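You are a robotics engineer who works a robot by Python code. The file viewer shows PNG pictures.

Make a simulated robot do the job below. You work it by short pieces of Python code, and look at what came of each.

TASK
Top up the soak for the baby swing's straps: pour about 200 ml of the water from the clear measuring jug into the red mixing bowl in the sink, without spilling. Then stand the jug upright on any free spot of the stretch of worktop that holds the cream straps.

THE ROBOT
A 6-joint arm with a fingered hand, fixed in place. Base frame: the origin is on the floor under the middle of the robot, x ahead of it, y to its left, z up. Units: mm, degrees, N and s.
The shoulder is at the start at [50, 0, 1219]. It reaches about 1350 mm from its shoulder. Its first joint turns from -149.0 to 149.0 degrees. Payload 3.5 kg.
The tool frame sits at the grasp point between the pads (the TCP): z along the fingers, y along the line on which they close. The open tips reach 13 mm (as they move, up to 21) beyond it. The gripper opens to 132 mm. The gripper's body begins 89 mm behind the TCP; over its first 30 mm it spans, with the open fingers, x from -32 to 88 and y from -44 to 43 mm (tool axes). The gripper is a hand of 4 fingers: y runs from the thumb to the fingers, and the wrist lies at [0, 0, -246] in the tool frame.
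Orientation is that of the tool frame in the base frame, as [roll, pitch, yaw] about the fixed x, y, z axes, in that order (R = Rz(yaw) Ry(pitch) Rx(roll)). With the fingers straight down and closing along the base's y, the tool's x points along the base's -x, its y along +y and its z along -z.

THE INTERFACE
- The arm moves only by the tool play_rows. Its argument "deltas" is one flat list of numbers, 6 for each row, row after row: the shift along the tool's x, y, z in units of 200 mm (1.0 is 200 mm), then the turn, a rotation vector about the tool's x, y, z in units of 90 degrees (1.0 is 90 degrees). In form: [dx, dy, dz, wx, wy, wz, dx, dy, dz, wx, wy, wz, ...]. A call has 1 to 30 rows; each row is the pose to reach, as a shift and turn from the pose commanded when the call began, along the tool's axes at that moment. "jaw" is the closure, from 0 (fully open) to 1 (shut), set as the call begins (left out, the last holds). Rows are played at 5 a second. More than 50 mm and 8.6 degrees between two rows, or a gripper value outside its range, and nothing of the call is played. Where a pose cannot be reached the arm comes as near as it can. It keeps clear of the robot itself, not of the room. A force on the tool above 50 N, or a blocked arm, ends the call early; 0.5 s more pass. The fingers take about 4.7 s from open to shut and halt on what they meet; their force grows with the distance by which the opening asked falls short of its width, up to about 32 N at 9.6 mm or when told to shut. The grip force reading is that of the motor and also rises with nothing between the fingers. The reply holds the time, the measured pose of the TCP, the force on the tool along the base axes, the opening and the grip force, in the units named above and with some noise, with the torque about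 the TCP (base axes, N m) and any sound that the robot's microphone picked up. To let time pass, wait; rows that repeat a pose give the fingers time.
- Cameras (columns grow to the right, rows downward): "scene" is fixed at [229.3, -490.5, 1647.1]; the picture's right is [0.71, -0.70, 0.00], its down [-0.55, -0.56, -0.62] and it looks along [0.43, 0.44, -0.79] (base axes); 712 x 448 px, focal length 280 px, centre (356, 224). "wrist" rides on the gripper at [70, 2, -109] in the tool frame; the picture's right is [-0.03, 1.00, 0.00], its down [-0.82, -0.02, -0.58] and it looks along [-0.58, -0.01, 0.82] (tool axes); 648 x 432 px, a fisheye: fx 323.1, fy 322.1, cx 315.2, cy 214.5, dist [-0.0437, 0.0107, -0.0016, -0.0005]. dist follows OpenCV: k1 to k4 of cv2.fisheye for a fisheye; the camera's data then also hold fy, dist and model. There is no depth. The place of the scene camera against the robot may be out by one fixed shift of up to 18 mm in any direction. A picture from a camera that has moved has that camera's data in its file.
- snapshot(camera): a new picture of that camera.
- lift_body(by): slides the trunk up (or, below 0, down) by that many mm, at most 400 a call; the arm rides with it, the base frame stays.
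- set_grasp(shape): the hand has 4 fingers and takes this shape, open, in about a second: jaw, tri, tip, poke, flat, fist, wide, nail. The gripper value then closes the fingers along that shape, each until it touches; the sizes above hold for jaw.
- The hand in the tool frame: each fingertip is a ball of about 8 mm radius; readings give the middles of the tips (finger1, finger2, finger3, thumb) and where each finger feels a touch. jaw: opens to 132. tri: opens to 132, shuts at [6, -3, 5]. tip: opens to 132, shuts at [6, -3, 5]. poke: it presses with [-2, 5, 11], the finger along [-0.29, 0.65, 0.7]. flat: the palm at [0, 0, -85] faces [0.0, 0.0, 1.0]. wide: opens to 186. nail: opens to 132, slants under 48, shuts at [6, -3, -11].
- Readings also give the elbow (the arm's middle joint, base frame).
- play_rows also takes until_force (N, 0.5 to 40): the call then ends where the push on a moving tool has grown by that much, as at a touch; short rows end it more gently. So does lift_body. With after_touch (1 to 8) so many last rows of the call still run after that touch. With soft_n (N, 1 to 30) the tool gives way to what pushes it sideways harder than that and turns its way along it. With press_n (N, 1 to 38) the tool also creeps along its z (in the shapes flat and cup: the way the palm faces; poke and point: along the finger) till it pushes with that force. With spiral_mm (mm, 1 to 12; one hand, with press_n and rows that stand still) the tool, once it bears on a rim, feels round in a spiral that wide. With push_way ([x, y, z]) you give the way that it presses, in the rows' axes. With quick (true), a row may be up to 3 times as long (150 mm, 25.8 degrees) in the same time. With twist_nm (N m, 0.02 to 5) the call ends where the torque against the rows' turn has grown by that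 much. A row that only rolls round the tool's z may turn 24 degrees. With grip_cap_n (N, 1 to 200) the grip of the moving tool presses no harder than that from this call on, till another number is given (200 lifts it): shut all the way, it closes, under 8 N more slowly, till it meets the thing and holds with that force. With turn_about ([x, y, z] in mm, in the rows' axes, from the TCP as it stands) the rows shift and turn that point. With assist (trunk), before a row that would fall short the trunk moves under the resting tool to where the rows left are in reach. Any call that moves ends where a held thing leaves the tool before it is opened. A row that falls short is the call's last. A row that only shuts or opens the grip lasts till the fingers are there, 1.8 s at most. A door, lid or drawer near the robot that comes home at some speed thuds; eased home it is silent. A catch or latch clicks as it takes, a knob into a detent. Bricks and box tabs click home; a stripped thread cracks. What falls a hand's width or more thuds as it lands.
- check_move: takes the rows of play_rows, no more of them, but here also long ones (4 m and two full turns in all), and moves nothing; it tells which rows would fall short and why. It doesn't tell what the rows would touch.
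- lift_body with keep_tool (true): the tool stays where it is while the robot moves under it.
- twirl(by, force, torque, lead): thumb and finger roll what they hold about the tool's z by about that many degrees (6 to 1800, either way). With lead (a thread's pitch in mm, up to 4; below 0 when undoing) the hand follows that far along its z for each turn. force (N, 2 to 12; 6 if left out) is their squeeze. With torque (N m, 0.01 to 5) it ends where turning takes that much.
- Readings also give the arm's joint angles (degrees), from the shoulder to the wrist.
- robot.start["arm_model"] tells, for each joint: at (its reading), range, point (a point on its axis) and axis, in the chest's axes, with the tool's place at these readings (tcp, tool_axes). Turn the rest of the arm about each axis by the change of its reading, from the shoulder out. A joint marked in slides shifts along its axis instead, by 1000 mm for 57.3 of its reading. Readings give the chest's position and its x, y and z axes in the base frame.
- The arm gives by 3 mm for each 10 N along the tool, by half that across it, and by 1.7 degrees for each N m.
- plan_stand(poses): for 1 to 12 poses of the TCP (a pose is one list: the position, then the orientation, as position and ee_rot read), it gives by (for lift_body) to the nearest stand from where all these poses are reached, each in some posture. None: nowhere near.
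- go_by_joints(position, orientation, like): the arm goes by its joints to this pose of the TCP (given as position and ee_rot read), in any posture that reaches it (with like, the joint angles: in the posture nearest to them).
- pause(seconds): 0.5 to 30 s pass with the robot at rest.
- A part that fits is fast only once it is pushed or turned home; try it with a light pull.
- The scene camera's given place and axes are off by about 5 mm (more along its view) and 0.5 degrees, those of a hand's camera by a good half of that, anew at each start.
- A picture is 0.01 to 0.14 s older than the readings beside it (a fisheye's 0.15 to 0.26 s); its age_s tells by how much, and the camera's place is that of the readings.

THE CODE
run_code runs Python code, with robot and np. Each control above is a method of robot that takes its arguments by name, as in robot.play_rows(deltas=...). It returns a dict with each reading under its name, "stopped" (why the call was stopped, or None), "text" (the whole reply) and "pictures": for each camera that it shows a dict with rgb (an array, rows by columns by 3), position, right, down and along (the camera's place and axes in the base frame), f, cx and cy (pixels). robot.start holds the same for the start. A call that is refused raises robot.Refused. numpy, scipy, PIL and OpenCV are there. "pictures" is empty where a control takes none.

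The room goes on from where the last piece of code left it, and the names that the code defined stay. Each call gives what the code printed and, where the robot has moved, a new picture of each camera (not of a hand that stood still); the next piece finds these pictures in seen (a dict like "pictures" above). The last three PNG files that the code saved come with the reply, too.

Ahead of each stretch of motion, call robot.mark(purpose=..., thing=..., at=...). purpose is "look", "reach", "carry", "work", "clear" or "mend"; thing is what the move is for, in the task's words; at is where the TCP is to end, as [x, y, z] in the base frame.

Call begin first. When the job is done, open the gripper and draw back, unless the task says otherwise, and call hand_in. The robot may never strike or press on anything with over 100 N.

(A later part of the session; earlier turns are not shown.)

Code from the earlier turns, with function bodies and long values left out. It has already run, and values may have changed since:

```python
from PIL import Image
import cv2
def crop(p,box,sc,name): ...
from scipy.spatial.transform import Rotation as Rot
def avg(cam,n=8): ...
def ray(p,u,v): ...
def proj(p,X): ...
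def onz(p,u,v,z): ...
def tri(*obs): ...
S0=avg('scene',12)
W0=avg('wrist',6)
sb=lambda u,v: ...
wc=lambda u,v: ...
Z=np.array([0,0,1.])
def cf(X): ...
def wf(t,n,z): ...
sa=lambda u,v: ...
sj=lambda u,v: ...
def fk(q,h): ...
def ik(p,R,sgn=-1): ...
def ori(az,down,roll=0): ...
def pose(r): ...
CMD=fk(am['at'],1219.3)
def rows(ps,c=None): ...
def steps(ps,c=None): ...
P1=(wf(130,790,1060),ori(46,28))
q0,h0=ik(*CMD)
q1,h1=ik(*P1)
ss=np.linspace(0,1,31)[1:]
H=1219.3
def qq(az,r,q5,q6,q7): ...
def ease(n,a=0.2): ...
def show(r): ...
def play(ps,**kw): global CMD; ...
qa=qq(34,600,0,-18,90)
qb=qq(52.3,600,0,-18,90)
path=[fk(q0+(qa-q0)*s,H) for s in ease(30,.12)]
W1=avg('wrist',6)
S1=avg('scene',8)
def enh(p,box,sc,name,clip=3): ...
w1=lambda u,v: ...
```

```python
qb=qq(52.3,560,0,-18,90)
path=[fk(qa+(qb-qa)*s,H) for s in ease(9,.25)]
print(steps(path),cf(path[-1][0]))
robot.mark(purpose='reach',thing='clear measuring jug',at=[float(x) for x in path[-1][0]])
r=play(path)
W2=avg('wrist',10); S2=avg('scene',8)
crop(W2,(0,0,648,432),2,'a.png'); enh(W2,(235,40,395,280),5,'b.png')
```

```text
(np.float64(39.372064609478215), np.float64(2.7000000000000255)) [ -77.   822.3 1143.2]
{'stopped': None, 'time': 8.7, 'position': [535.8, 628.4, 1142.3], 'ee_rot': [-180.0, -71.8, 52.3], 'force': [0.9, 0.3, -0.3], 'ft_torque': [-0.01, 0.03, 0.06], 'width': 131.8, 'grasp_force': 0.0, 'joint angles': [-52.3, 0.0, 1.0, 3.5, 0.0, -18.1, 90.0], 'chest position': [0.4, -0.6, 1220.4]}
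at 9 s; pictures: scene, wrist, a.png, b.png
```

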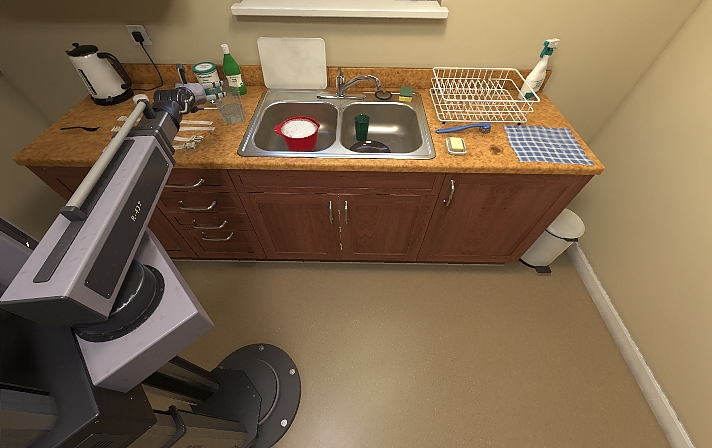

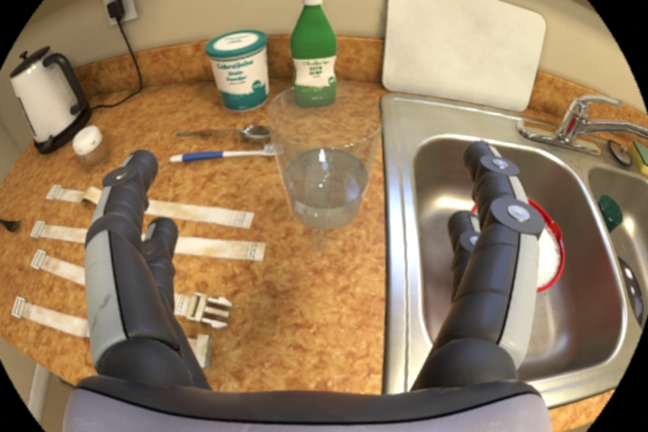

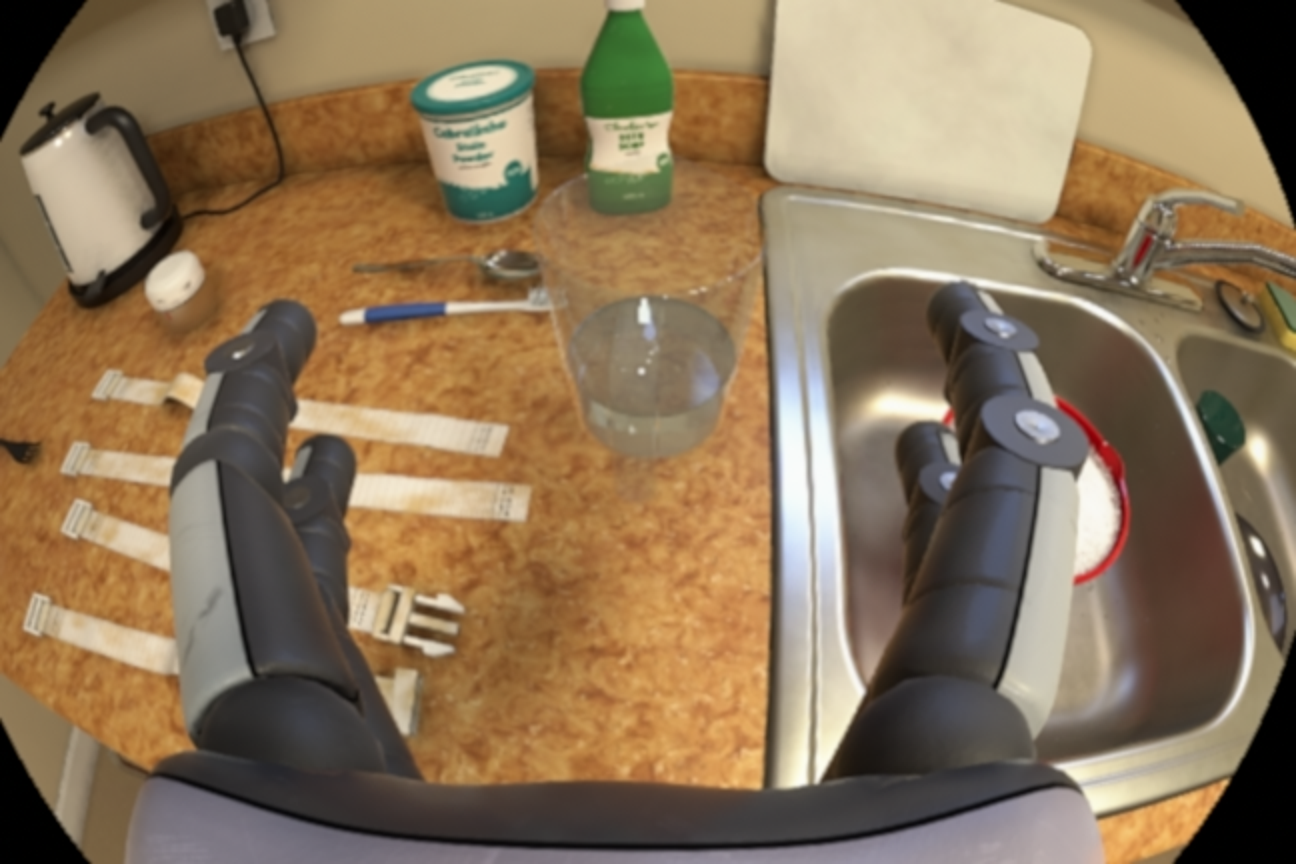

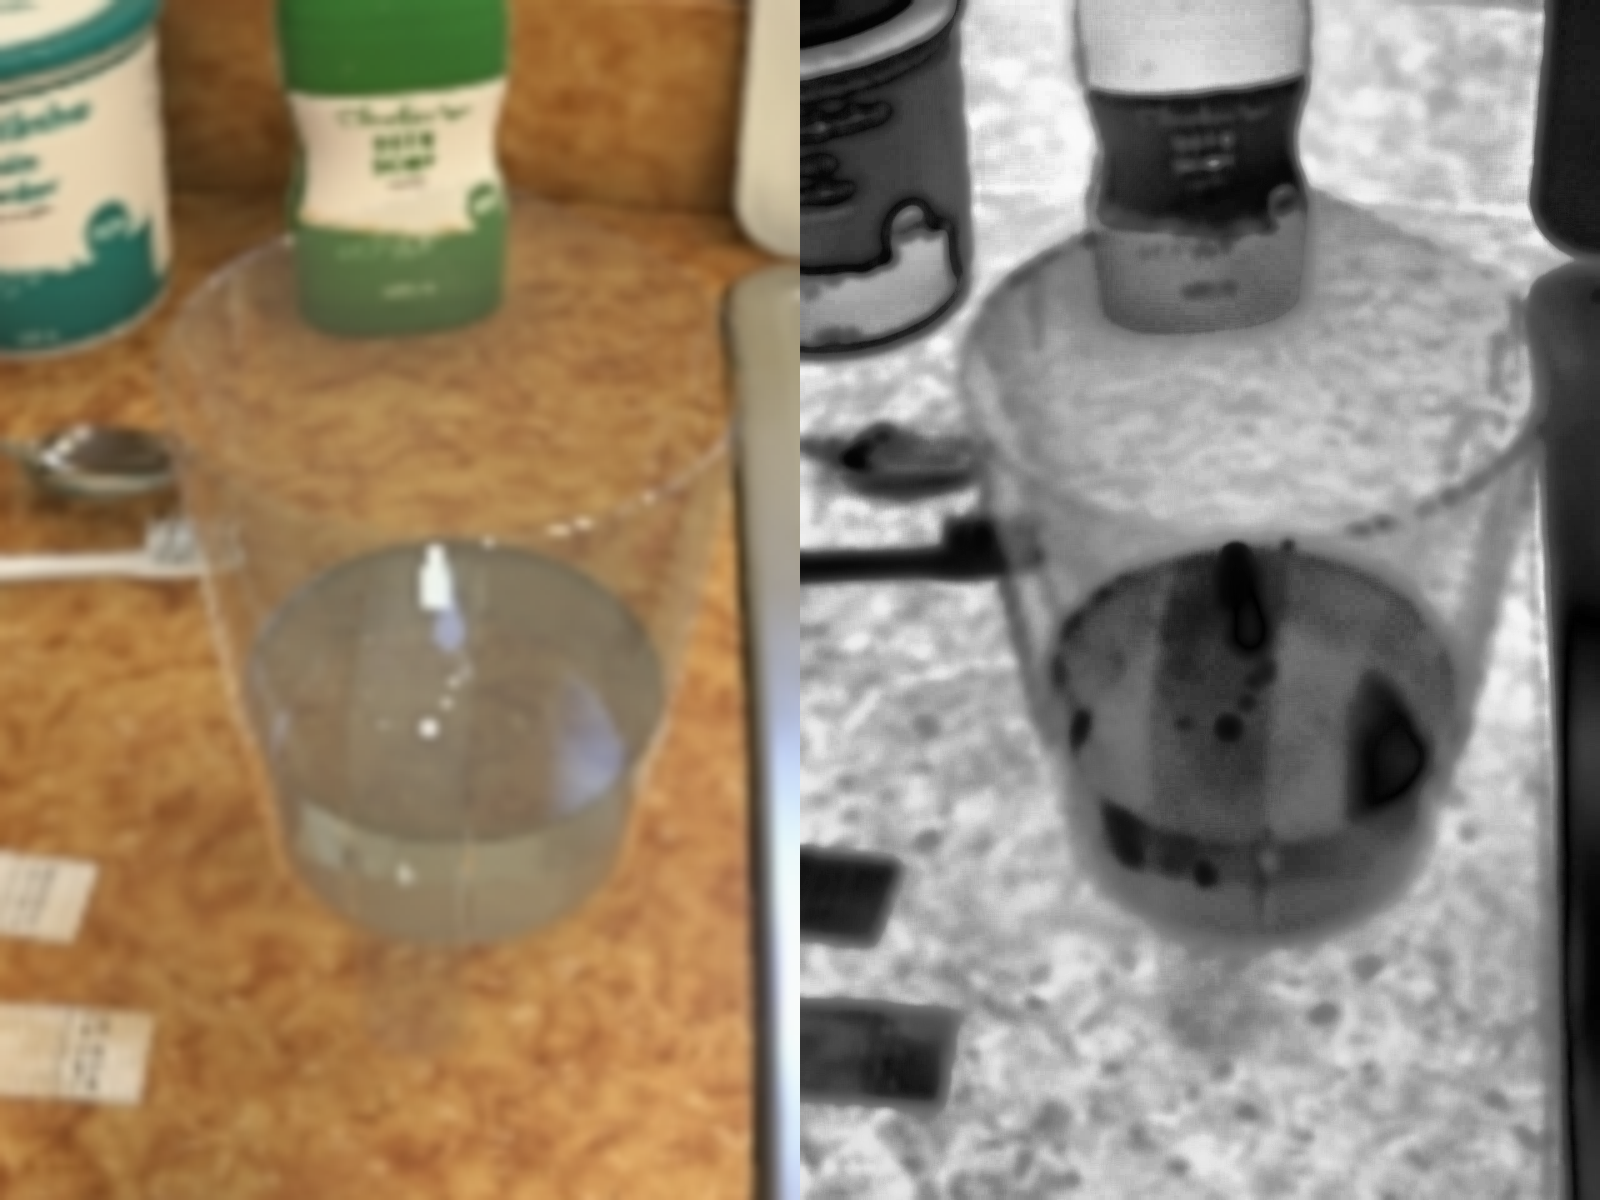

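```python
from scipy.optimize import least_squares
w2=lambda u,v:(W2,u/2-.5,v/2-.5)
e1=lambda u,v:(W1,u/5-.5,130+v/5-.5)
e2=lambda u,v:(W2,235+u/5-.5,40+v/5-.5)
corr={'s1a':[e1(291,733),e2(98,861),sj(252,800)],'s1b':[e1(279,808),e2(73,943),sj(225,838)],'s2a':[e1(321,866),e2(155,1012),sj(283,872)],'s2b':[e1(317,946),e2(139,1103),sj(260,912)],
'brush':[e1(52,548),w2(339,319),sa(97,556)],'brushblue':[e1(203,481),w2(446,309),sa(240,550)],'tub':[w1(75,232),w2(474,82),sa(242,258)],
'lip':[sa(1052,668),w1(765,425),w2(1120,453)],'lever':[w1(868,83),w2(1240,207)],'plug':[w1(971,183),w2(1246,300)],
'spoon':[e1(82,413),w2(354,268),sa(112,514)],'sponge':[sb(396,153),wc(870,1070)],'hm':[sb(623,660),wc(145,632)],'dj':[sb(592,627),wc(215,632)],'dj2':[sb(93,623),wc(888,55)],'tab':[sa(727,703),w1(466,545)]}
for n,o in corr.items():
    X,e=tri(*o); X2,e2_=tri(*o[:2]); print(n,cf(X),e,cf(X2),e2_)
for W in (W0,W1,W2): print({k:np.round(W[k],4) for k in ('position','right','down','along')})
```

```text
s1a [-177.3  971.5  925.9] [1.7, 4.1, 2.7] [-182.1  974.6  919.1] [2.0, 2.0]
s1b [-176.8  946.7  926.7] [2.6, 5.0, 3.3] [-183.1  950.7  917. ] [2.4, 2.4]
s2a [-152.   928.2  927.5] [1.5, 4.0, 2.9] [-156.7  930.6  920.4] [1.6, 1.6]
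s2b [-150.3  904.3  927.8] [2.6, 4.4, 3.1] [-155.7  907.2  918.3] [1.8, 1.8]
brush [-336.1 1049.5  939.1] [3.7, 6.8, 4.7] [-349.7 1058.8  926.2] [3.7, 3.7]
brushblue [-248.3 1065.7  936.5] [2.4, 6.9, 4.7] [-258.3 1073.5  925.8] [3.4, 3.4]
tub [-267.6 1245.8 1046.1] [1.9, 8.9, 9.7] [-274.  1248.5 1041. ] [4.0, 4.0]
lip [ 306.2 1028.4  880.8] [2.8, 2.9, 0.4] [ 306.2 1029.5  879.9] [2.8, 2.8]
lever [ 398.2 1148.3 1085. ] [0.2, 0.2] [ 398.2 1148.3 1085. ] [0.2, 0.2]
plug [ 610.1 1246.   934.7] [1.0, 1.0] [ 610.1 1246.   934.7] [1.0, 1.0]
spoon [-358.6 1119.   932.5] [3.4, 6.9, 3.6] [-369.8 1127.6  922.9] [4.4, 4.4]
sponge [ 698.8 1220.   910.6] [0.3, 0.3] [ 698.8 1220.   910.6] [0.3, 0.3]
hm [897.1 704.4 707.2] [3.7, 3.7] [897.1 704.4 707.2] [3.7, 3.7]
dj [857.8 699.6 753.4] [3.8, 3.8] [857.8 699.6 753.4] [3.8, 3.8]
dj2 [409.5 717.9 723.3] [3.8, 3.8] [409.5 717.9 723.3] [3.8, 3.8]
tab [ 95.4 966.  892.8] [3.3, 3.3] [ 95.4 966.  892.8] [3.3, 3.3]
{'position': array([ 876. , -192.5, 1080.2]), 'right': array([ 0.0259,  0.9997, -0.0022]), 'down': array([ 0.8156, -0.0199,  0.5783]), 'along': array([ 0.5781, -0.0167, -0.8158])}
{'position': array([ 674. ,  419.3, 1241.3]), 'right': array([ 0.555 , -0.8315, -0.0237]), 'down': array([-0.6752, -0.4336, -0.5967]), 'along': array([ 0.4859,  0.3472, -0.8022])}
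{'position': array([ 486.2,  562.3, 1242.6]), 'right': array([ 0.7859, -0.6178, -0.0238]), 'down': array([-0.5081, -0.6234, -0.5943]), 'along': array([ 0.3523,  0.4792, -0.8039])}
at 9 s; pictures: none, as the robot has not moved
```

```python
def adj(p,x):
    q=dict(p); A=np.c_[p['right'],p['down'],p['along']]; q['position']=p['position']+A@x[:3]
    B=A@Rot.from_rotvec(np.radians(x[3:6])).as_matrix(); q['right'],q['down'],q['along']=B.T; return q
rs=[robot.snapshot(camera='wrist') for i in range(10)]
print(rs[0].keys())
print(np.std([x['pictures']['wrist']['position'] for x in rs],0))
p2,R2=CMD
tipsT=np.array([[18,-74,5],[18,74,5],[-18,-74,5],[-18,74,5.]])
print((proj(W2,p2+tipsT@R2.T)+.5)*2)
print(R2.T@(W2['position']-p2),R2.T@W2['right'],R2.T@W2['along'])
crop(W2,(90,135,200,275),7,'a.png');crop(W2,(435,125,550,265),7,'b.png')
```

```text
dict_keys(['stopped', 'text', 'taken', 'pictures'])
[5.68434189e-14 1.13686838e-13 2.27373675e-13]
[[290.13221461 322.91900395]
 [974.90809385 307.26236607]
 [331.49169813 454.27803954]
 [940.18945676 441.73245296]]
[  69.02510623    1.42380382 -109.35628803] [-2.53269746e-02  9.99620106e-01 -5.26694562e-04] [-0.58082932 -0.01433179  0.81390112]
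at 9 s; pictures: a.png, b.png
```

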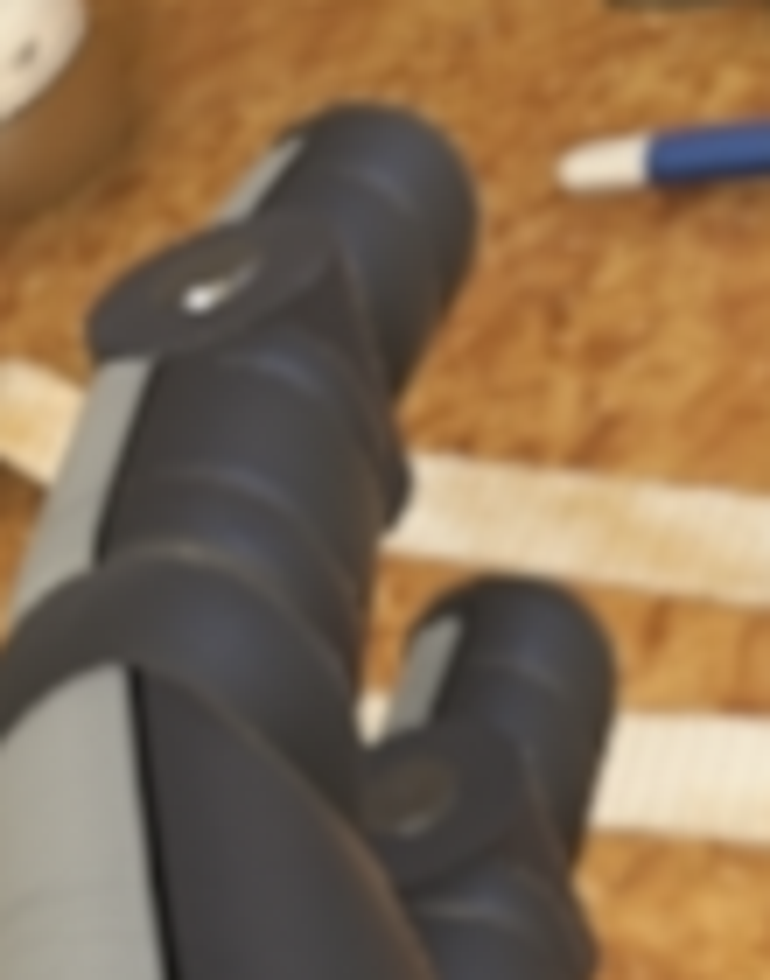

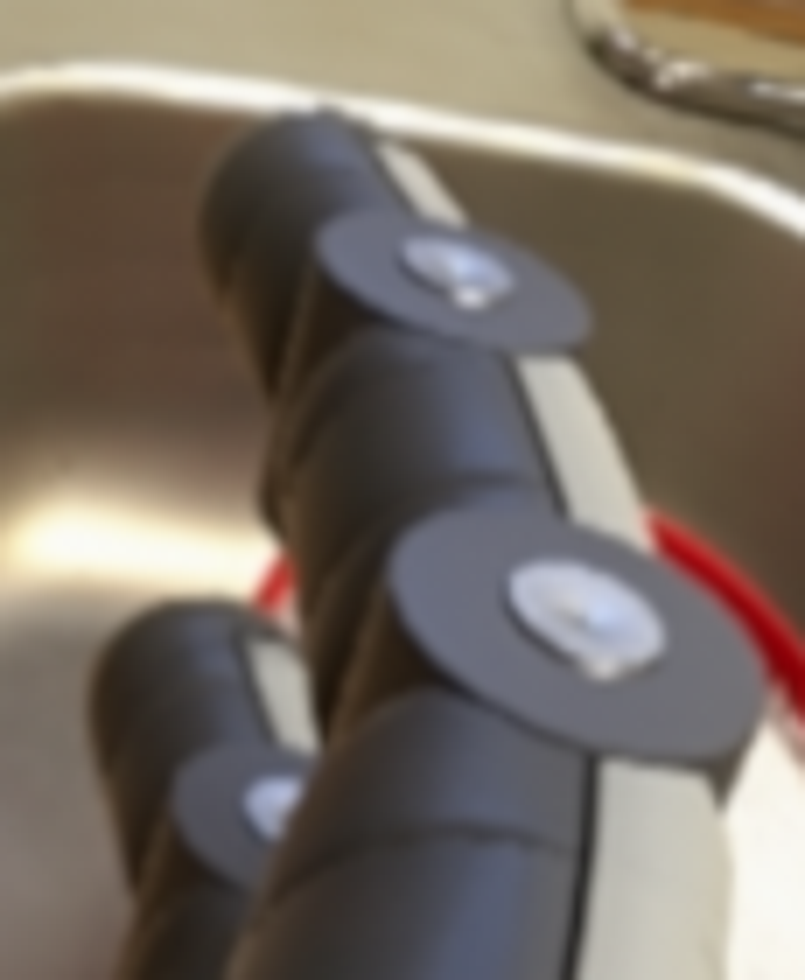

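```python
tipuv=np.array([[141.7,165.3],[479,156.4],[163.1,231.4],[462.9,225.4]])-.5
names=list(corr)
def res(x):
    cams={id(W0):adj(W0,x[:6]),id(W1):adj(W1,x[:6]),id(W2):adj(W2,x[:6]),id(S0):adj(S0,x[6:12])}
    out=list(x[:3]/3)+list(x[3:6]/.35)+list(x[6:9]/10)+list(x[9:12]/.5)
    out+=list((proj(cams[id(W2)],p2+[0,0,-.9]+tipsT@R2.T)-tipuv).ravel()/2.5)
    for i,n in enumerate(names):
        X=x[12+3*i:15+3*i]
        for p,u,v in corr[n]: out+=list((proj(cams[id(p)],X)[0]-[u,v])/(0.5 if p is S0 else .8))
    return np.array(out)
x0=np.r_[np.zeros(12),np.concatenate([tri(*corr[n])[0] for n in names])]
sol=least_squares(res,x0,loss='soft_l1'); xw=sol.x[:6]; xs=sol.x[6:12]
print(xw.round(2),xs.round(2),np.sqrt(np.mean(sol.fun**2)))
for i,n in enumerate(names): print(n,cf(sol.x[12+3*i:15+3*i]))
A1,A2,AS=adj(W1,xw),adj(W2,xw),adj(S0,xs)
E1=lambda u,v:(A1,u/5-.5,130+v/5-.5)
E2=lambda u,v:(A2,235+u/5-.5,40+v/5-.5)
SJ=lambda u,v:(AS,195+u/14-.5,65+v/14-.5)
def circ(obs,x0,zfix=None):
    def f(x):
        z=zfix or x[2]; return [np.linalg.norm(onz(*o,z)[:2]-x[:2])-x[3] for o in obs]
    s=least_squares(f,x0); return s.x.round(1),s.fun.round(1)
rim=[E2(160,360),E2(190,300),E2(240,262),E2(290,240),E2(650,497),E2(570,528),E2(700,462),E2(735,390),E2(700,305),E2(620,243),E2(220,465),E2(310,515),E1(75,400),E1(100,300),E1(150,228),E1(190,188),E1(90,470),E1(330,375),E1(400,275),E1(260,435)]
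print('rim',circ(rim,[670,790,1070,60]))
wat=[E2(248,690),E2(290,598),E2(360,555),E2(520,546),E2(610,595),E2(663,690),E2(625,780),E2(540,832),E2(440,843),E2(330,815),E2(275,765),E1(303,585),E1(330,490),E1(385,425),E1(470,372),E1(325,655),E1(385,690)]
print('water',circ(wat,[670,790,960,50]))
bot=[E2(450,950),E2(330,912),E2(570,915),E2(612,850),E2(290,850)]
print('bot',circ(bot,[670,790,918,45],917))
print('spout',tri(E1(398,95),E2(490,187)))
```

```text
[ 1.61  0.73 -1.26  0.67  0.56 -0.21] [ 5.68  1.95  9.41  0.1  -0.09 -0.49] 0.6949061169003835
s1a [-178.7  979.9  915.9]
s1b [-178.9  955.   915.2]
s2a [-152.7  935.2  917.5]
s2b [-151.4  911.   916.6]
brush [-347.2 1065.   923.6]
brushblue [-254.9 1079.5  923.6]
tub [-269.9 1253.2 1041.9]
lip [ 309.4 1026.6  887.7]
lever [ 402.  1146.6 1093.2]
plug [ 615.5 1245.5  946.7]
spoon [-369.6 1136.3  917.7]
sponge [ 691.2 1208.1  913.6]
hm [891.7 703.4 710.7]
dj [852.7 696.9 758.6]
dj2 [413.3 705.7 736.6]
tab [ 95.7 974.4 881. ]
rim (array([ 660.8,  769.4, 1059.3,   59. ]), array([-0.5, -0.2, -0.7, -1.3,  0.2,  1.1, -0.3, -1.6, -2.6, -0. , -1.8,
       -0.3, -1.8,  3. ,  2.5,  0.9, -1.2,  2.5,  1.2,  0.7]))
water (array([661.9, 768.1, 963.6,  50.8]), array([-0.8, -0.5,  0. ,  0.6, -1.2, -0.4, -0.1,  0.8,  0.6,  1. , -0.4,
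        0. ,  1.3, -0.2,  0.8, -1.4, -0. ]))
bot (array([ 658.1,  764.3, 2302. ,   43.1]), array([-0.5,  0.4,  0.4, -0.2, -0.1]))
spout (array([ 726. ,  831.8, 1042.1]), [6.4, 6.4])
at 9 s; pictures: none, as the robot has not moved
```

```python
JC=np.array([660.5,767.5,0])
def onplane(o,az):
    p,d=ray(*o); a=np.radians(az); f=np.array([np.cos(a),np.sin(a),0]); n=np.cross(Z,f)
    X=p+d*((JC-p)@n)/(d@n); return X,np.array([(X-JC)@f,X[2]]).round(1)
for z in (1050,1059,1065):
    for o in (E1(398,95),E2(490,187),E2(420,680),):
        X=onz(*o,z)-JC; print(z,np.hypot(*X[:2]).round(1),np.degrees(np.arctan2(X[1],X[0])).round(1))
hp=[(150,560),(133,640),(148,705),(190,755),(255,803),(385,882),(415,865),(300,770),(235,720),(200,665),(200,590),(218,505)]
for az in (44,47,50):
    print(az,[tuple(onplane(E1(*h),az)[1]) for h in hp])
    print([tuple(((proj(A2,onplane(E1(*h),az)[0])[0]+.5-[235,40])*5).round()) for h in hp])
def redpts(p,box):
    a=p['rgb'].astype(float); return a
B1=lambda u,v:(A1,u/2-.5,v/2-.5);B2=lambda u,v:(A2,u/2-.5,v/2-.5);SA=lambda u,v:(AS,170+u/7-.5,30+v/7-.5)
br=[B1(640,374),B1(570,390),B1(520,430),B1(705,391),B1(775,495),B1(757,552),B1(700,600),B1(635,613),B1(575,600),B2(1130,515),B2(1115,560),B2(1080,584),B2(1065,400),B2(947,412),SA(910,602),SA(830,620),SA(990,622),SA(900,768),SA(1020,727),SA(810,748)]
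print('bowl',circ(br,[870,560,880,92]))
def overlay(p,curves,box,sc,name):
    a=np.array(Image.fromarray(p['rgb']).crop(box).resize(((box[2]-box[0])*sc,(box[3]-box[1])*sc),Image.BICUBIC))
    for c in curves:
        for u,v in (proj(p,c)+.5-box[:2])*sc: cv2.circle(a,(int(u),int(v)),2,(0,255,255),-1)
    Image.fromarray(a).save(name)
def ring(c,z,r,n=48):
    t=np.linspace(0,2*np.pi,n,endpoint=False); return np.c_[c[0]+r*np.cos(t),c[1]+r*np.sin(t),z+0*t]
cs=[ring(JC,1059,59),ring(JC,963.6,50.8),ring(JC,916,46)]
overlay(A1,cs,(0,130,130,330),5,'a.png');overlay(A2,cs,(235,40,395,280),5,'b.png');overlay(AS,cs,(195,65,265,135),14,'c.png')
```

```text
1050 69.8 29.8
1050 90.5 44.7
1050 83.7 -133.6
1059 60.7 15.9
1059 73.7 43.8
1059 92.4 -133.1
1065 57.1 4.6
1065 62.5 43.0
1065 98.2 -132.9
44 [(np.float64(-72.6), np.float64(1055.5)), (np.float64(-90.2), np.float64(1053.6)), (np.float64(-99.8), np.float64(1044.7)), (np.float64(-102.6), np.float64(1029.3)), (np.float64(-101.9), np.float64(1006.4)), (np.float64(-97.9), np.float64(956.5)), (np.float64(-88.5), np.float64(945.7)), (np.float64(-87.3), np.float64(993.8)), (np.float64(-88.2), np.float64(1018.2)), (np.float64(-83.4), np.float64(1032.8)), (np.float64(-68.8), np.float64(1038.8)), (np.float64(-48.8), np.float64(1041.2))]
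[(np.float64(408.0), np.float64(609.0)), (np.float64(394.0), np.float64(692.0)), (np.float64(386.0), np.float64(771.0)), (np.float64(386.0), np.float64(843.0)), (np.float64(390.0), np.float64(919.0)), (np.float64(397.0), np.float64(1043.0)), (np.float64(404.0), np.float64(1032.0)), (np.float64(401.0), np.float64(896.0)), (np.float64(399.0), np.float64(819.0)), (np.float64(401.0), np.float64(746.0)), (np.float64(412.0), np.float64(663.0)), (np.float64(426.0), np.float64(578.0))]
47 [(np.float64(-75.1), np.float64(1058.3)), (np.float64(-93.0), np.float64(1057.1)), (np.float64(-102.7), np.float64(1048.8)), (np.float64(-105.5), np.float64(1033.8)), (np.float64(-104.8), np.float64(1011.4)), (np.float64(-100.7), np.float64(962.3)), (np.float64(-91.3), np.float64(951.1)), (np.float64(-90.1), np.float64(998.2)), (np.float64(-91.0), np.float64(1022.3)), (np.float64(-86.1), np.float64(1036.4)), (np.float64(-71.3), np.float64(1041.7)), (np.float64(-50.7), np.float64(1043.2))]
[(np.float64(429.0), np.float64(609.0)), (np.float64(421.0), np.float64(691.0)), (np.float64(417.0), np.float64(771.0)), (np.float64(416.0), np.float64(843.0)), (np.float64(418.0), np.float64(918.0)), (np.float64(421.0), np.float64(1042.0)), (np.float64(424.0), np.float64(1032.0)), (np.float64(424.0), np.float64(895.0)), (np.float64(423.0), np.float64(819.0)), (np.float64(425.0), np.float64(745.0)), (np.float64(431.0), np.float64(663.0)), (np.float64(439.0), np.float64(578.0))]
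50 [(np.float64(-78.0), np.float64(1061.3)), (np.float64(-96.3), np.float64(1060.8)), (np.float64(-106.0), np.float64(1053.1)), (np.float64(-108.9), np.float64(1038.6)), (np.float64(-108.2), np.float64(1016.6)), (np.float64(-104.1), np.float64(968.4)), (np.float64(-94.5), np.float64(956.9)), (np.float64(-93.3), np.float64(1003.0)), (np.float64(-94.2), np.float64(1026.6)), (np.float64(-89.3), np.float64(1040.2)), (np.float64(-74.1), np.float64(1044.8)), (np.float64(-53.0), np.float64(1045.5))]
[(np.float64(453.0), np.float64(609.0)), (np.float64(452.0), np.float64(691.0)), (np.float64(451.0), np.float64(770.0)), (np.float64(450.0), np.float64(842.0)), (np.float64(449.0), np.float64(918.0)), (np.float64(447.0), np.float64(1042.0)), (np.float64(447.0), np.float64(1031.0)), (np.float64(449.0), np.float64(895.0)), (np.float64(450.0), np.float64(818.0)), (np.float64(451.0), np.float64(745.0)), (np.float64(452.0), np.float64(662.0)), (np.float64(453.0), np.float64(578.0))]
bowl (array([866.2, 545.3, 883.9,  94.4]), array([-0. , -0.9, -1. , -2.8, -3.5, -2.6, -0.9, -0.4, -0.7,  2.6, -0.6,
       -1.3,  7.5, -2.7,  3.6,  2.6, -7. ,  5.2,  3.2, -0.3]))
at 9 s; pictures: a.png, b.png, c.png
```

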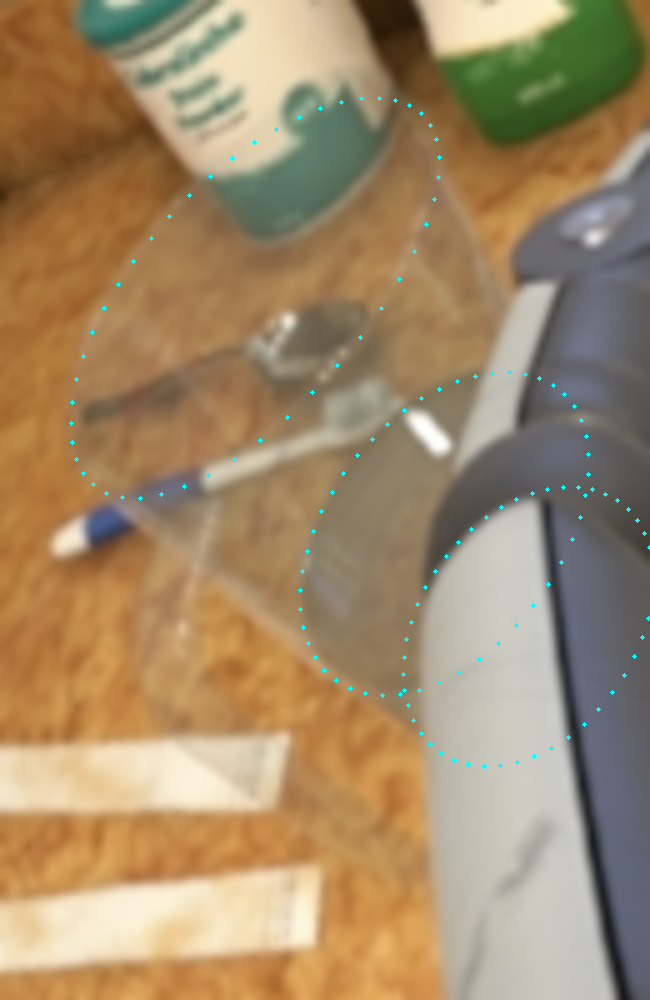

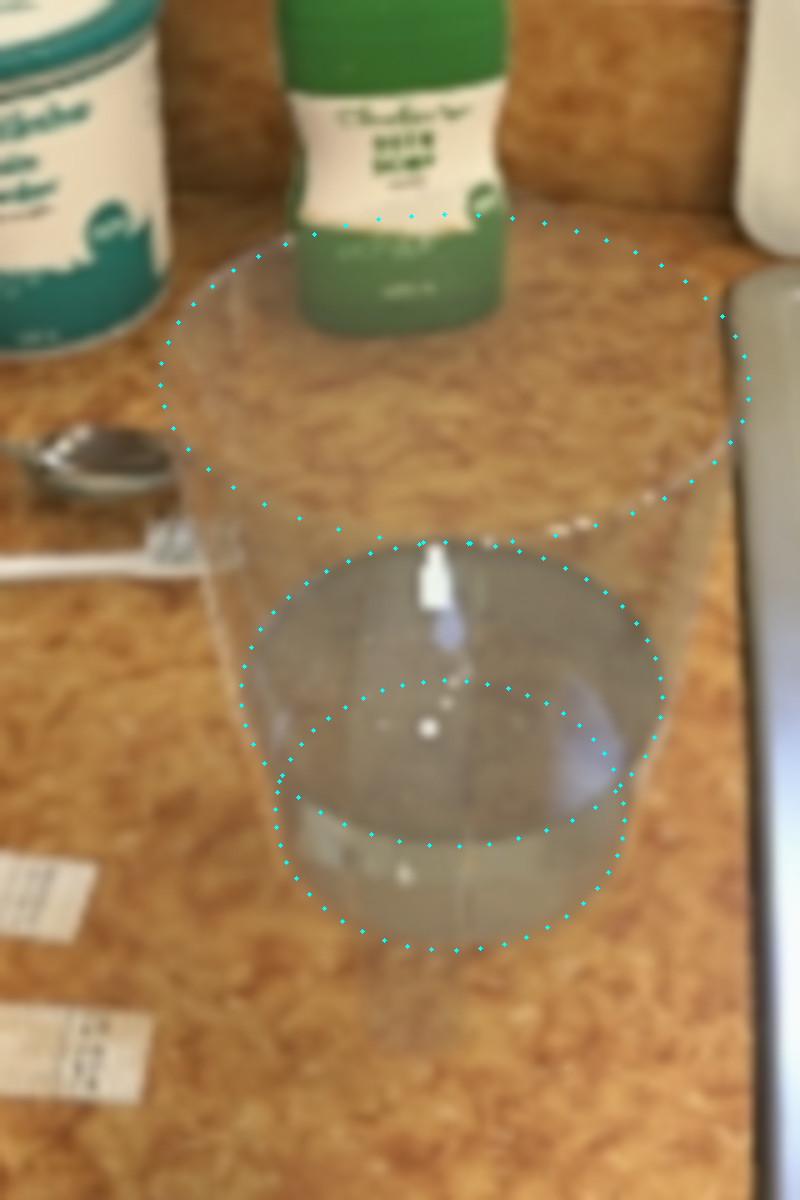

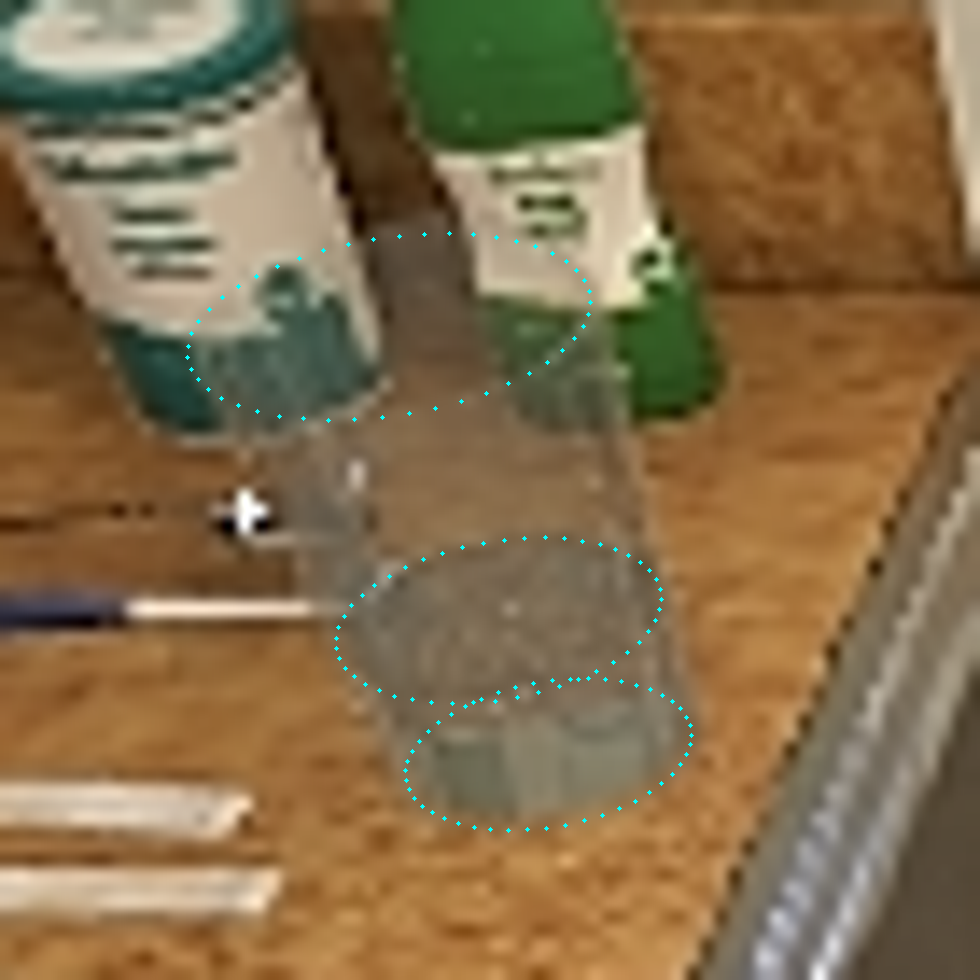

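```python
def intool(p,u,v,x,P):
    o,d=ray(p,u,v); o=P[1].T@(o-P[0]); d=P[1].T@d; return (o+d*(x-o[0])/d[0]).round(1)
for x in (26,28): print(intool(A2,499.8,162.8,x,CMD),intool(A2,518.3,212.1,x+1,CMD),intool(A2,119.3,174,x,CMD))
print('handle width',[np.round(onz(*E2(u,720),1048)) for u in (350,472)],[np.round(onz(*E2(u,1000),965)) for u in (362,462)])
# volume kept against tilt
g=np.mgrid[-60:60:1.,-60:60:1.,0:140:1.].reshape(3,-1)+.5
def cells(r0=45.5,r1=57.5,h=138): 
    m=(g[2]<h)&(np.hypot(g[0],g[1])<r0+(r1-r0)*g[2]/h); return g[:,m]
c=cells()
print([(d,round((c[2]<d).sum()/1000)) for d in (10,15,20,40,43,46,138)])
for lip in (57.5,68):
    print(lip,[(a,round(((c[2]-138)*np.cos(np.radians(a))-(c[0]-lip)*np.sin(np.radians(a))<0).sum()/1000)) for a in range(54,84,2)])
enh(W1,(10,215,100,320),8,'a.png',4)
```

```text
[ 26.   69.3 -18.3] [ 27.   57.  -50.9] [ 26.  -67.2 -21.3]
[ 28.   66.2 -22.6] [ 29.   54.4 -53.7] [ 28.  -64.  -25.5]
handle width [array([ 589.,  709., 1048.]), array([ 605.,  696., 1048.])] [array([588., 708., 965.]), array([604., 695., 965.])]
[(10, 66), (15, 100), (20, 135), (40, 281), (43, 303), (46, 326), (138, 1155)]
57.5 [(54, 462), (56, 419), (58, 378), (60, 337), (62, 297), (64, 259), (66, 223), (68, 189), (70, 157), (72, 127), (74, 99), (76, 74), (78, 50), (80, 31), (82, 14)]
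68 [(54, 350), (56, 307), (58, 266), (60, 227), (62, 191), (64, 157), (66, 125), (68, 97), (70, 71), (72, 49), (74, 30), (76, 15), (78, 5), (80, 0), (82, 0)]
at 9 s; pictures: a.png
```

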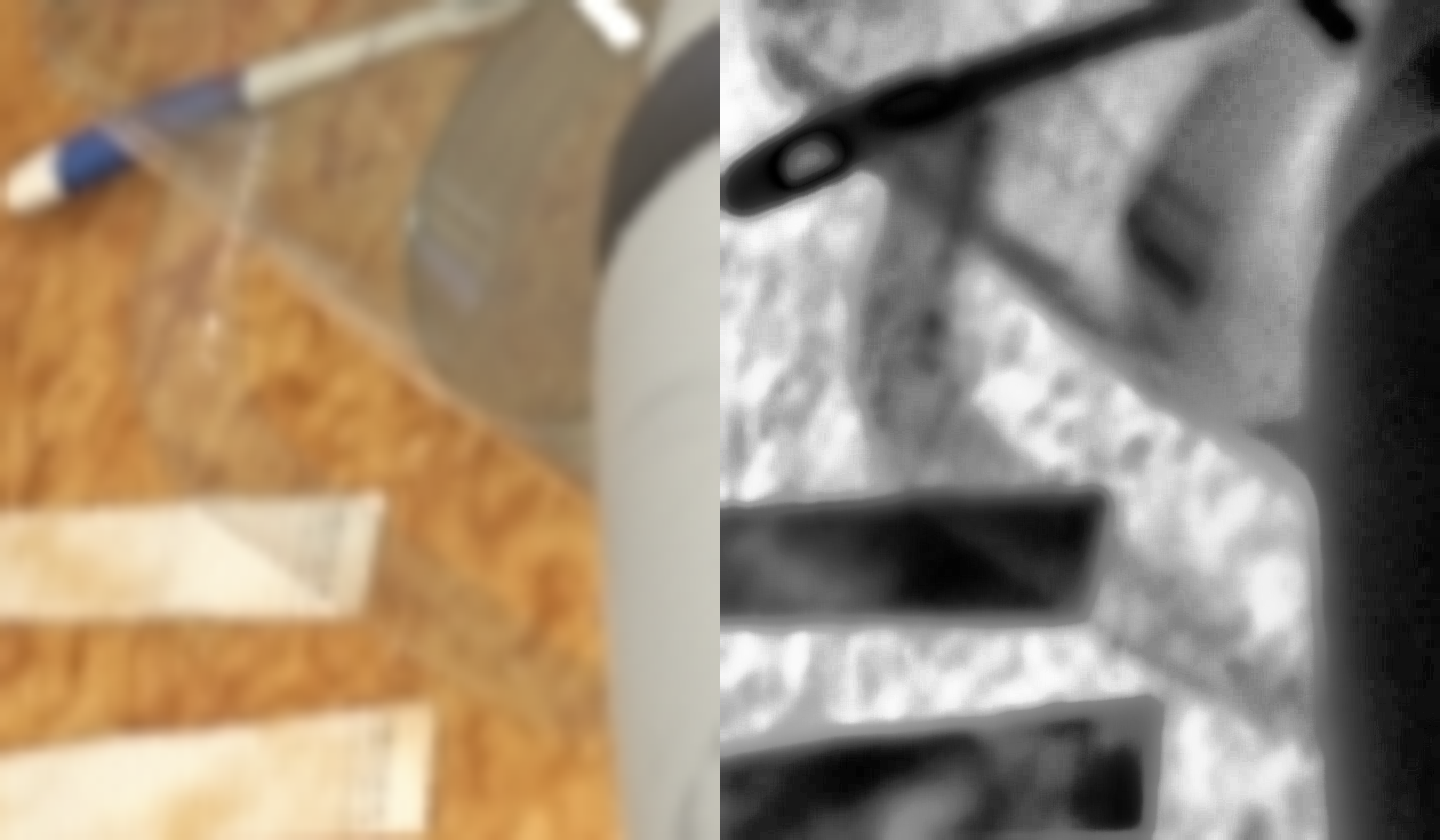

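```python
def lift(by,**kw):
    global CMD,H
    r=robot.lift_body(by=by,**kw); H+=by; CMD=(CMD[0]+[0,0,by],CMD[1]); show(r); return r
robot.mark(purpose='reach',thing='clear measuring jug (handle)',at=[597,702,1000])
r=lift(-168)
r=robot.pause(seconds=2); print(r['text']); F0=r
print(CMD[0])
W3=avg('wrist',10); A3=adj(W3,xw)
enh(W3,(200,0,430,300),4,'a.png')
```

```text
{'stopped': None, 'time': 11.1, 'position': [534.3, 628.5, 974.7], 'ee_rot': [180.0, -71.8, 52.5], 'force': [0.2, -0.8, 0.6], 'ft_torque': [0.01, 0.0, -0.04], 'width': 131.8, 'grasp_force': 0.0, 'joint angles': [-52.3, 0.0, 1.0, 3.5, 0.2, -18.2, 89.7], 'chest position': [0.7, -0.8, 1051.8]}
time: 13.1
position: [534.3, 628.6, 974.6]
ee_rot: [180.0, -71.8, 52.5]
force: [0.9, -0.3, -0.6]
mean force: [-0.03, 0.02, 0.02]
ft_torque: [-0.01, 0.01, 0.02]
width: 131.8
grasp_force: 0.1
shape: jaw
fingertips: [[18.1, 74.3, 4.6], [-17.3, 74.1, 5.2], [-18.2, -73.3, 5.0], [18.7, -74.5, 4.9]]
joint angles: [-52.3, 0.0, 1.0, 3.5, 0.2, -18.2, 89.7]
elbow: [331.9, 363.4, 1049.9]
trunk travel left (down, up): [-716.0, 254.0]
chest position: [0.7, -0.8, 1051.7]
chest axes: [[1.0, 0.0, 0.0], [0.0, 1.0, 0.0], [0.0, 0.0, 1.0]]
[535.63483044 628.58378855 975.16184257]
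at 13 s; pictures: scene, wrist, a.png
```

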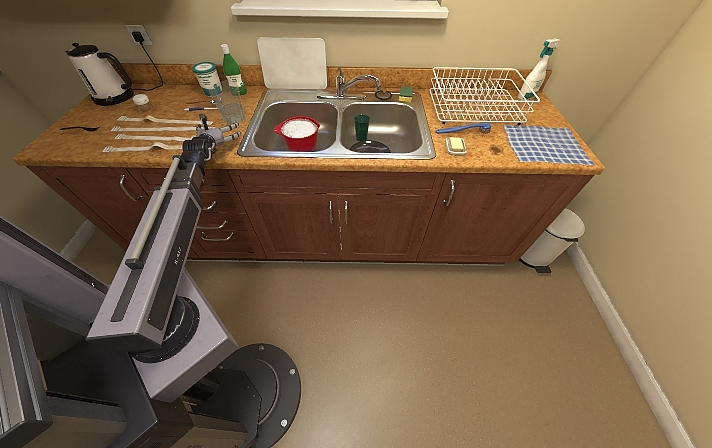

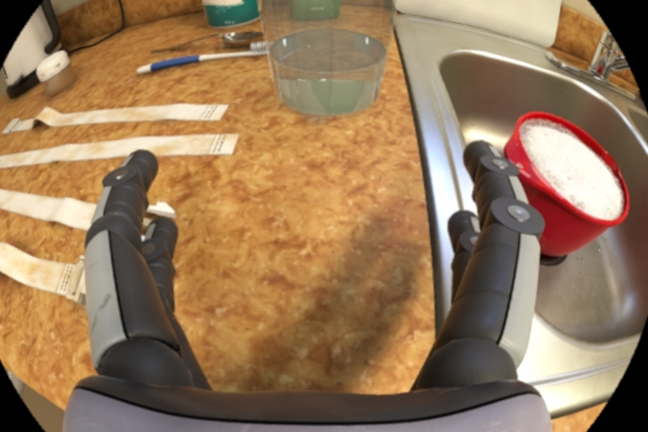

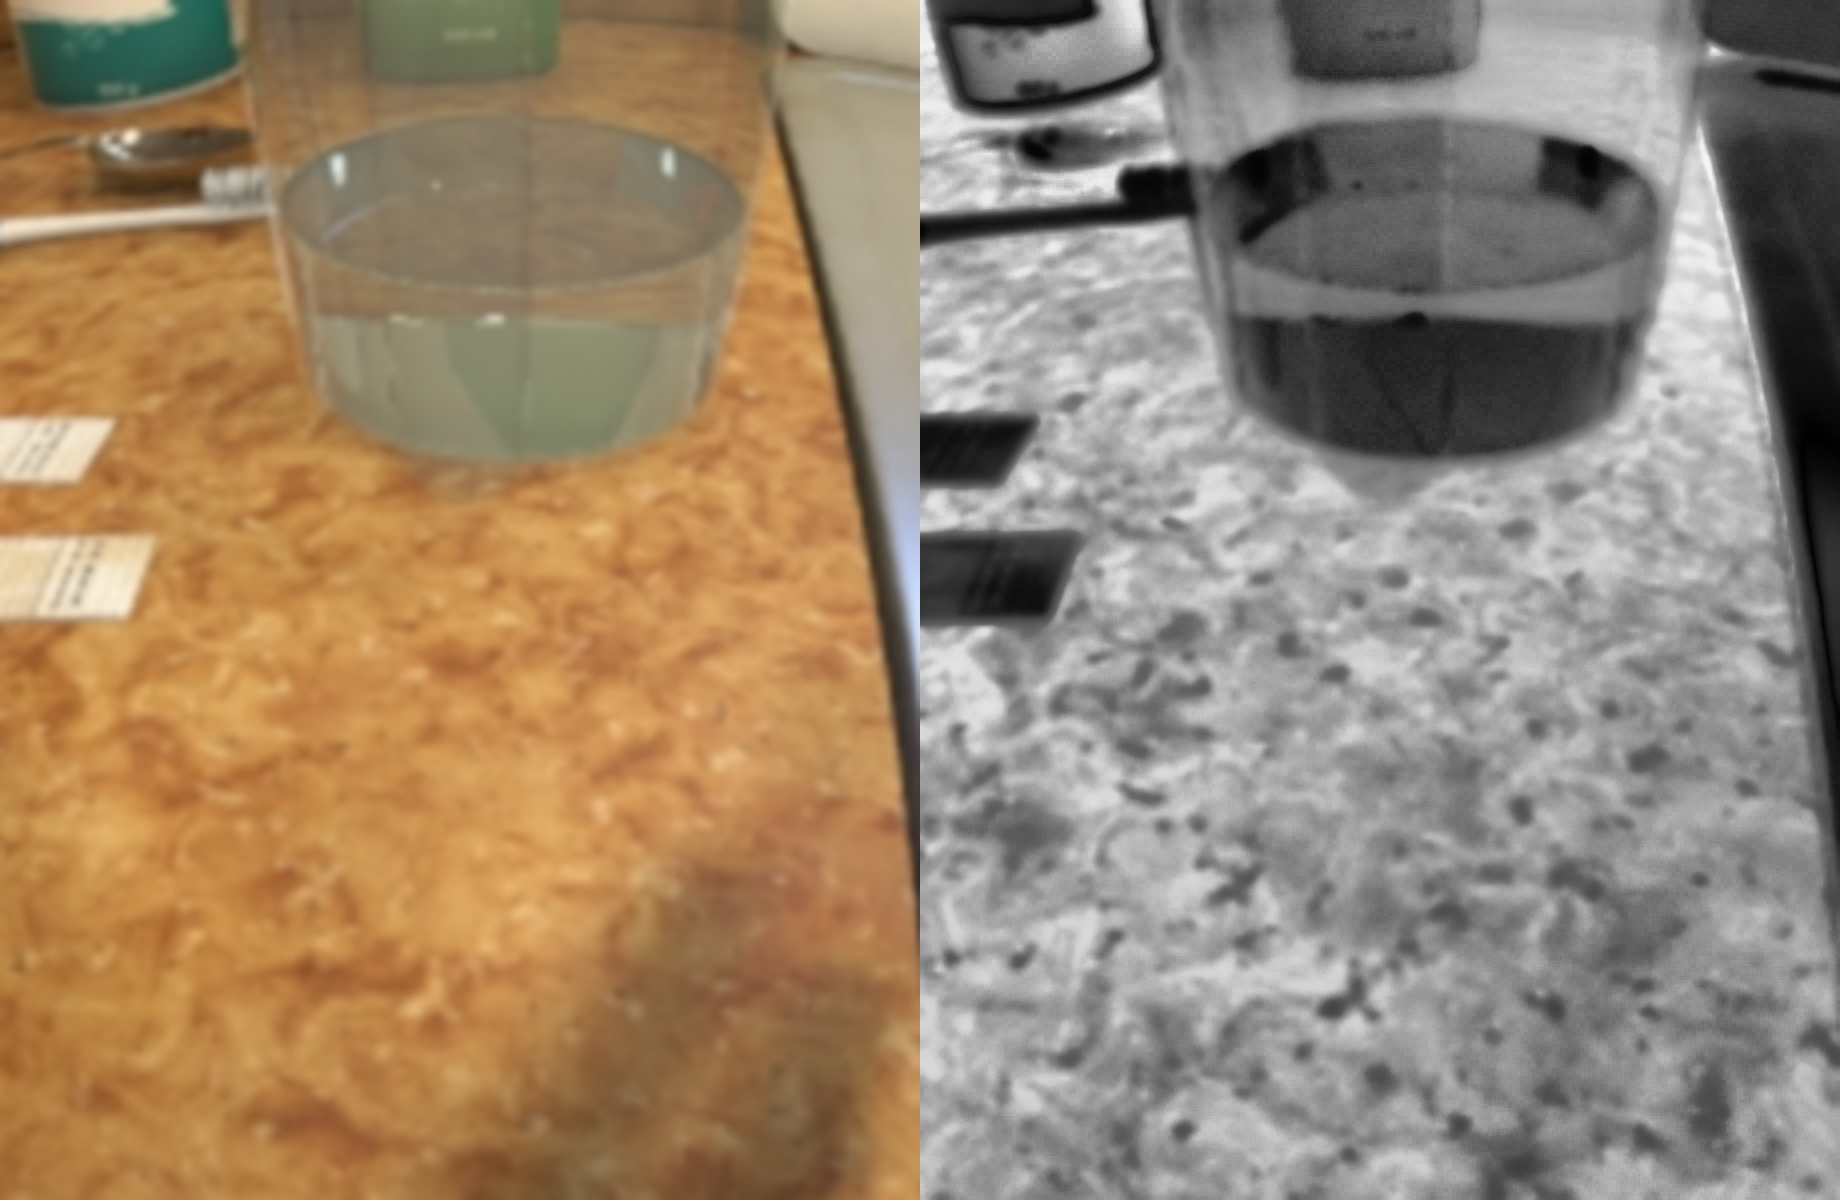

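```python
e3=lambda u,v:(W3,200+u/4-.5,v/4-.5)
corr['s1a'].append(e3(116,418));corr['s1b'].append(e3(82,482));corr['s2a'].append(e3(159,535));corr['s2b'].append(e3(129,618))
def res(x):
    cams={id(W):adj(W,x[:6]) for W in (W0,W1,W2,W3)};cams[id(S0)]=adj(S0,x[6:12])
    out=list(x[:3]/3)+list(x[3:6]/.35)+list(x[6:9]/10)+list(x[9:12]/.5)
    out+=list((proj(cams[id(W2)],p2+[0,0,-.9]+tipsT@R2.T)-tipuv).ravel()/2.5)
    for i,n in enumerate(names):
        X=x[12+3*i:15+3*i]
        for p,u,v in corr[n]: out+=list((proj(cams[id(p)],X)[0]-[u,v])/(0.5 if p is S0 else .8))
    return np.array(out)
sol=least_squares(res,sol.x,loss='soft_l1'); xw=sol.x[:6]; xs=sol.x[6:12]
print(xw.round(2),xs.round(2),np.sqrt(np.mean(sol.fun**2)))
for i,n in enumerate(names[:4]): print(n,cf(sol.x[12+3*i:15+3*i]))
A1,A2,A3,AS=adj(W1,xw),adj(W2,xw),adj(W3,xw),adj(S0,xs)
E3=lambda u,v:(A3,200+u/4-.5,v/4-.5)
def re(obs): return [(A1 if o[0]['rgb'] is W1['rgb'] else A2 if o[0]['rgb'] is W2['rgb'] else A3 if o[0]['rgb'] is W3['rgb'] else AS,o[1],o[2]) for o in obs]
wat3=[E3(283,205),E3(330,148),E3(420,121),E3(520,115),E3(620,125),E3(700,157),E3(745,210),E3(700,258),E3(600,285),E3(500,291),E3(400,281),E3(320,254)]
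print('water',circ(re(wat)+wat3,[670,790,960,50]))
print('rim',circ(re(rim),[670,790,1060,50]))
print('bot',circ(re(bot)+[E3(520,464),E3(620,452),E3(690,418),E3(400,450),E3(335,418)],[660,770,917,47]))
print('handle end',tri(E3(468,500),E2(412,1056),E1(400,880)))
print('handle edges',[onz(*E3(u,v),z).round(1) for u,v,z in [(372,100,1015),(527,100,1015),(395,400,968),(530,400,968)]])
for az in (46,):
    print(az,[onplane(E1(*h),az)[1].tolist() for h in hp])
crop(W3,(490,95,648,275),6,'a.png')
```

```text
[ 0.62  0.26 -1.08  0.52  0.88 -0.24] [ 4.03  2.05 13.03  0.13 -0.   -0.56] 0.7244670608142717
s1a [-177.8  980.8  913.6]
s1b [-177.7  955.7  913. ]
s2a [-152.5  936.3  914.2]
s2b [-151.3  912.   913.2]
water (array([663.5, 768.1, 961.4,  51.4]), array([-1.2, -0.8, -0.2,  0.6, -1.2, -0.8, -0.8, -0.1, -0.2,  0.4, -0.9,
        0. ,  0.9, -0.9, -0.2, -1.3, -0.3, -0.8,  0.3,  0.7,  0.4,  2.2,
        0. , -0.4, -0.7,  0.6,  1.8,  2. ,  0.9]))
rim (array([ 662.4,  770.3, 1057.3,   59.1]), array([-0.2,  0. , -0.4, -1.1, -0.1,  0.8, -0.4, -1.3, -1.9,  0.7, -1.7,
       -0.3, -1.3,  2.6,  1.6, -0.1, -0.5,  2.2,  0.7,  0.6]))
bot (array([659.9, 764.6, 917. ,  44.7]), array([-0.1,  0.3,  0.3, -1.2, -1.2, -1.3, -0.1,  1.6,  0.2,  1.4]))
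handle end (array([593.6, 698.4, 948.1]), [2.9, 0.5, 3.1])
handle edges [array([ 587.3,  709.4, 1015. ]), array([ 603.6,  695.3, 1015. ]), array([582.9, 700.8, 968. ]), array([598.8, 687.8, 968. ])]
46 [[-73.2, 1055.6], [-91.1, 1054.3], [-100.7, 1045.7], [-103.6, 1030.6], [-102.9, 1007.9], [-98.9, 958.1], [-89.5, 946.9], [-88.2, 994.7], [-89.1, 1019.0], [-84.2, 1033.3], [-69.4, 1038.9], [-48.9, 1040.6]]
at 13 s; pictures: a.png
```

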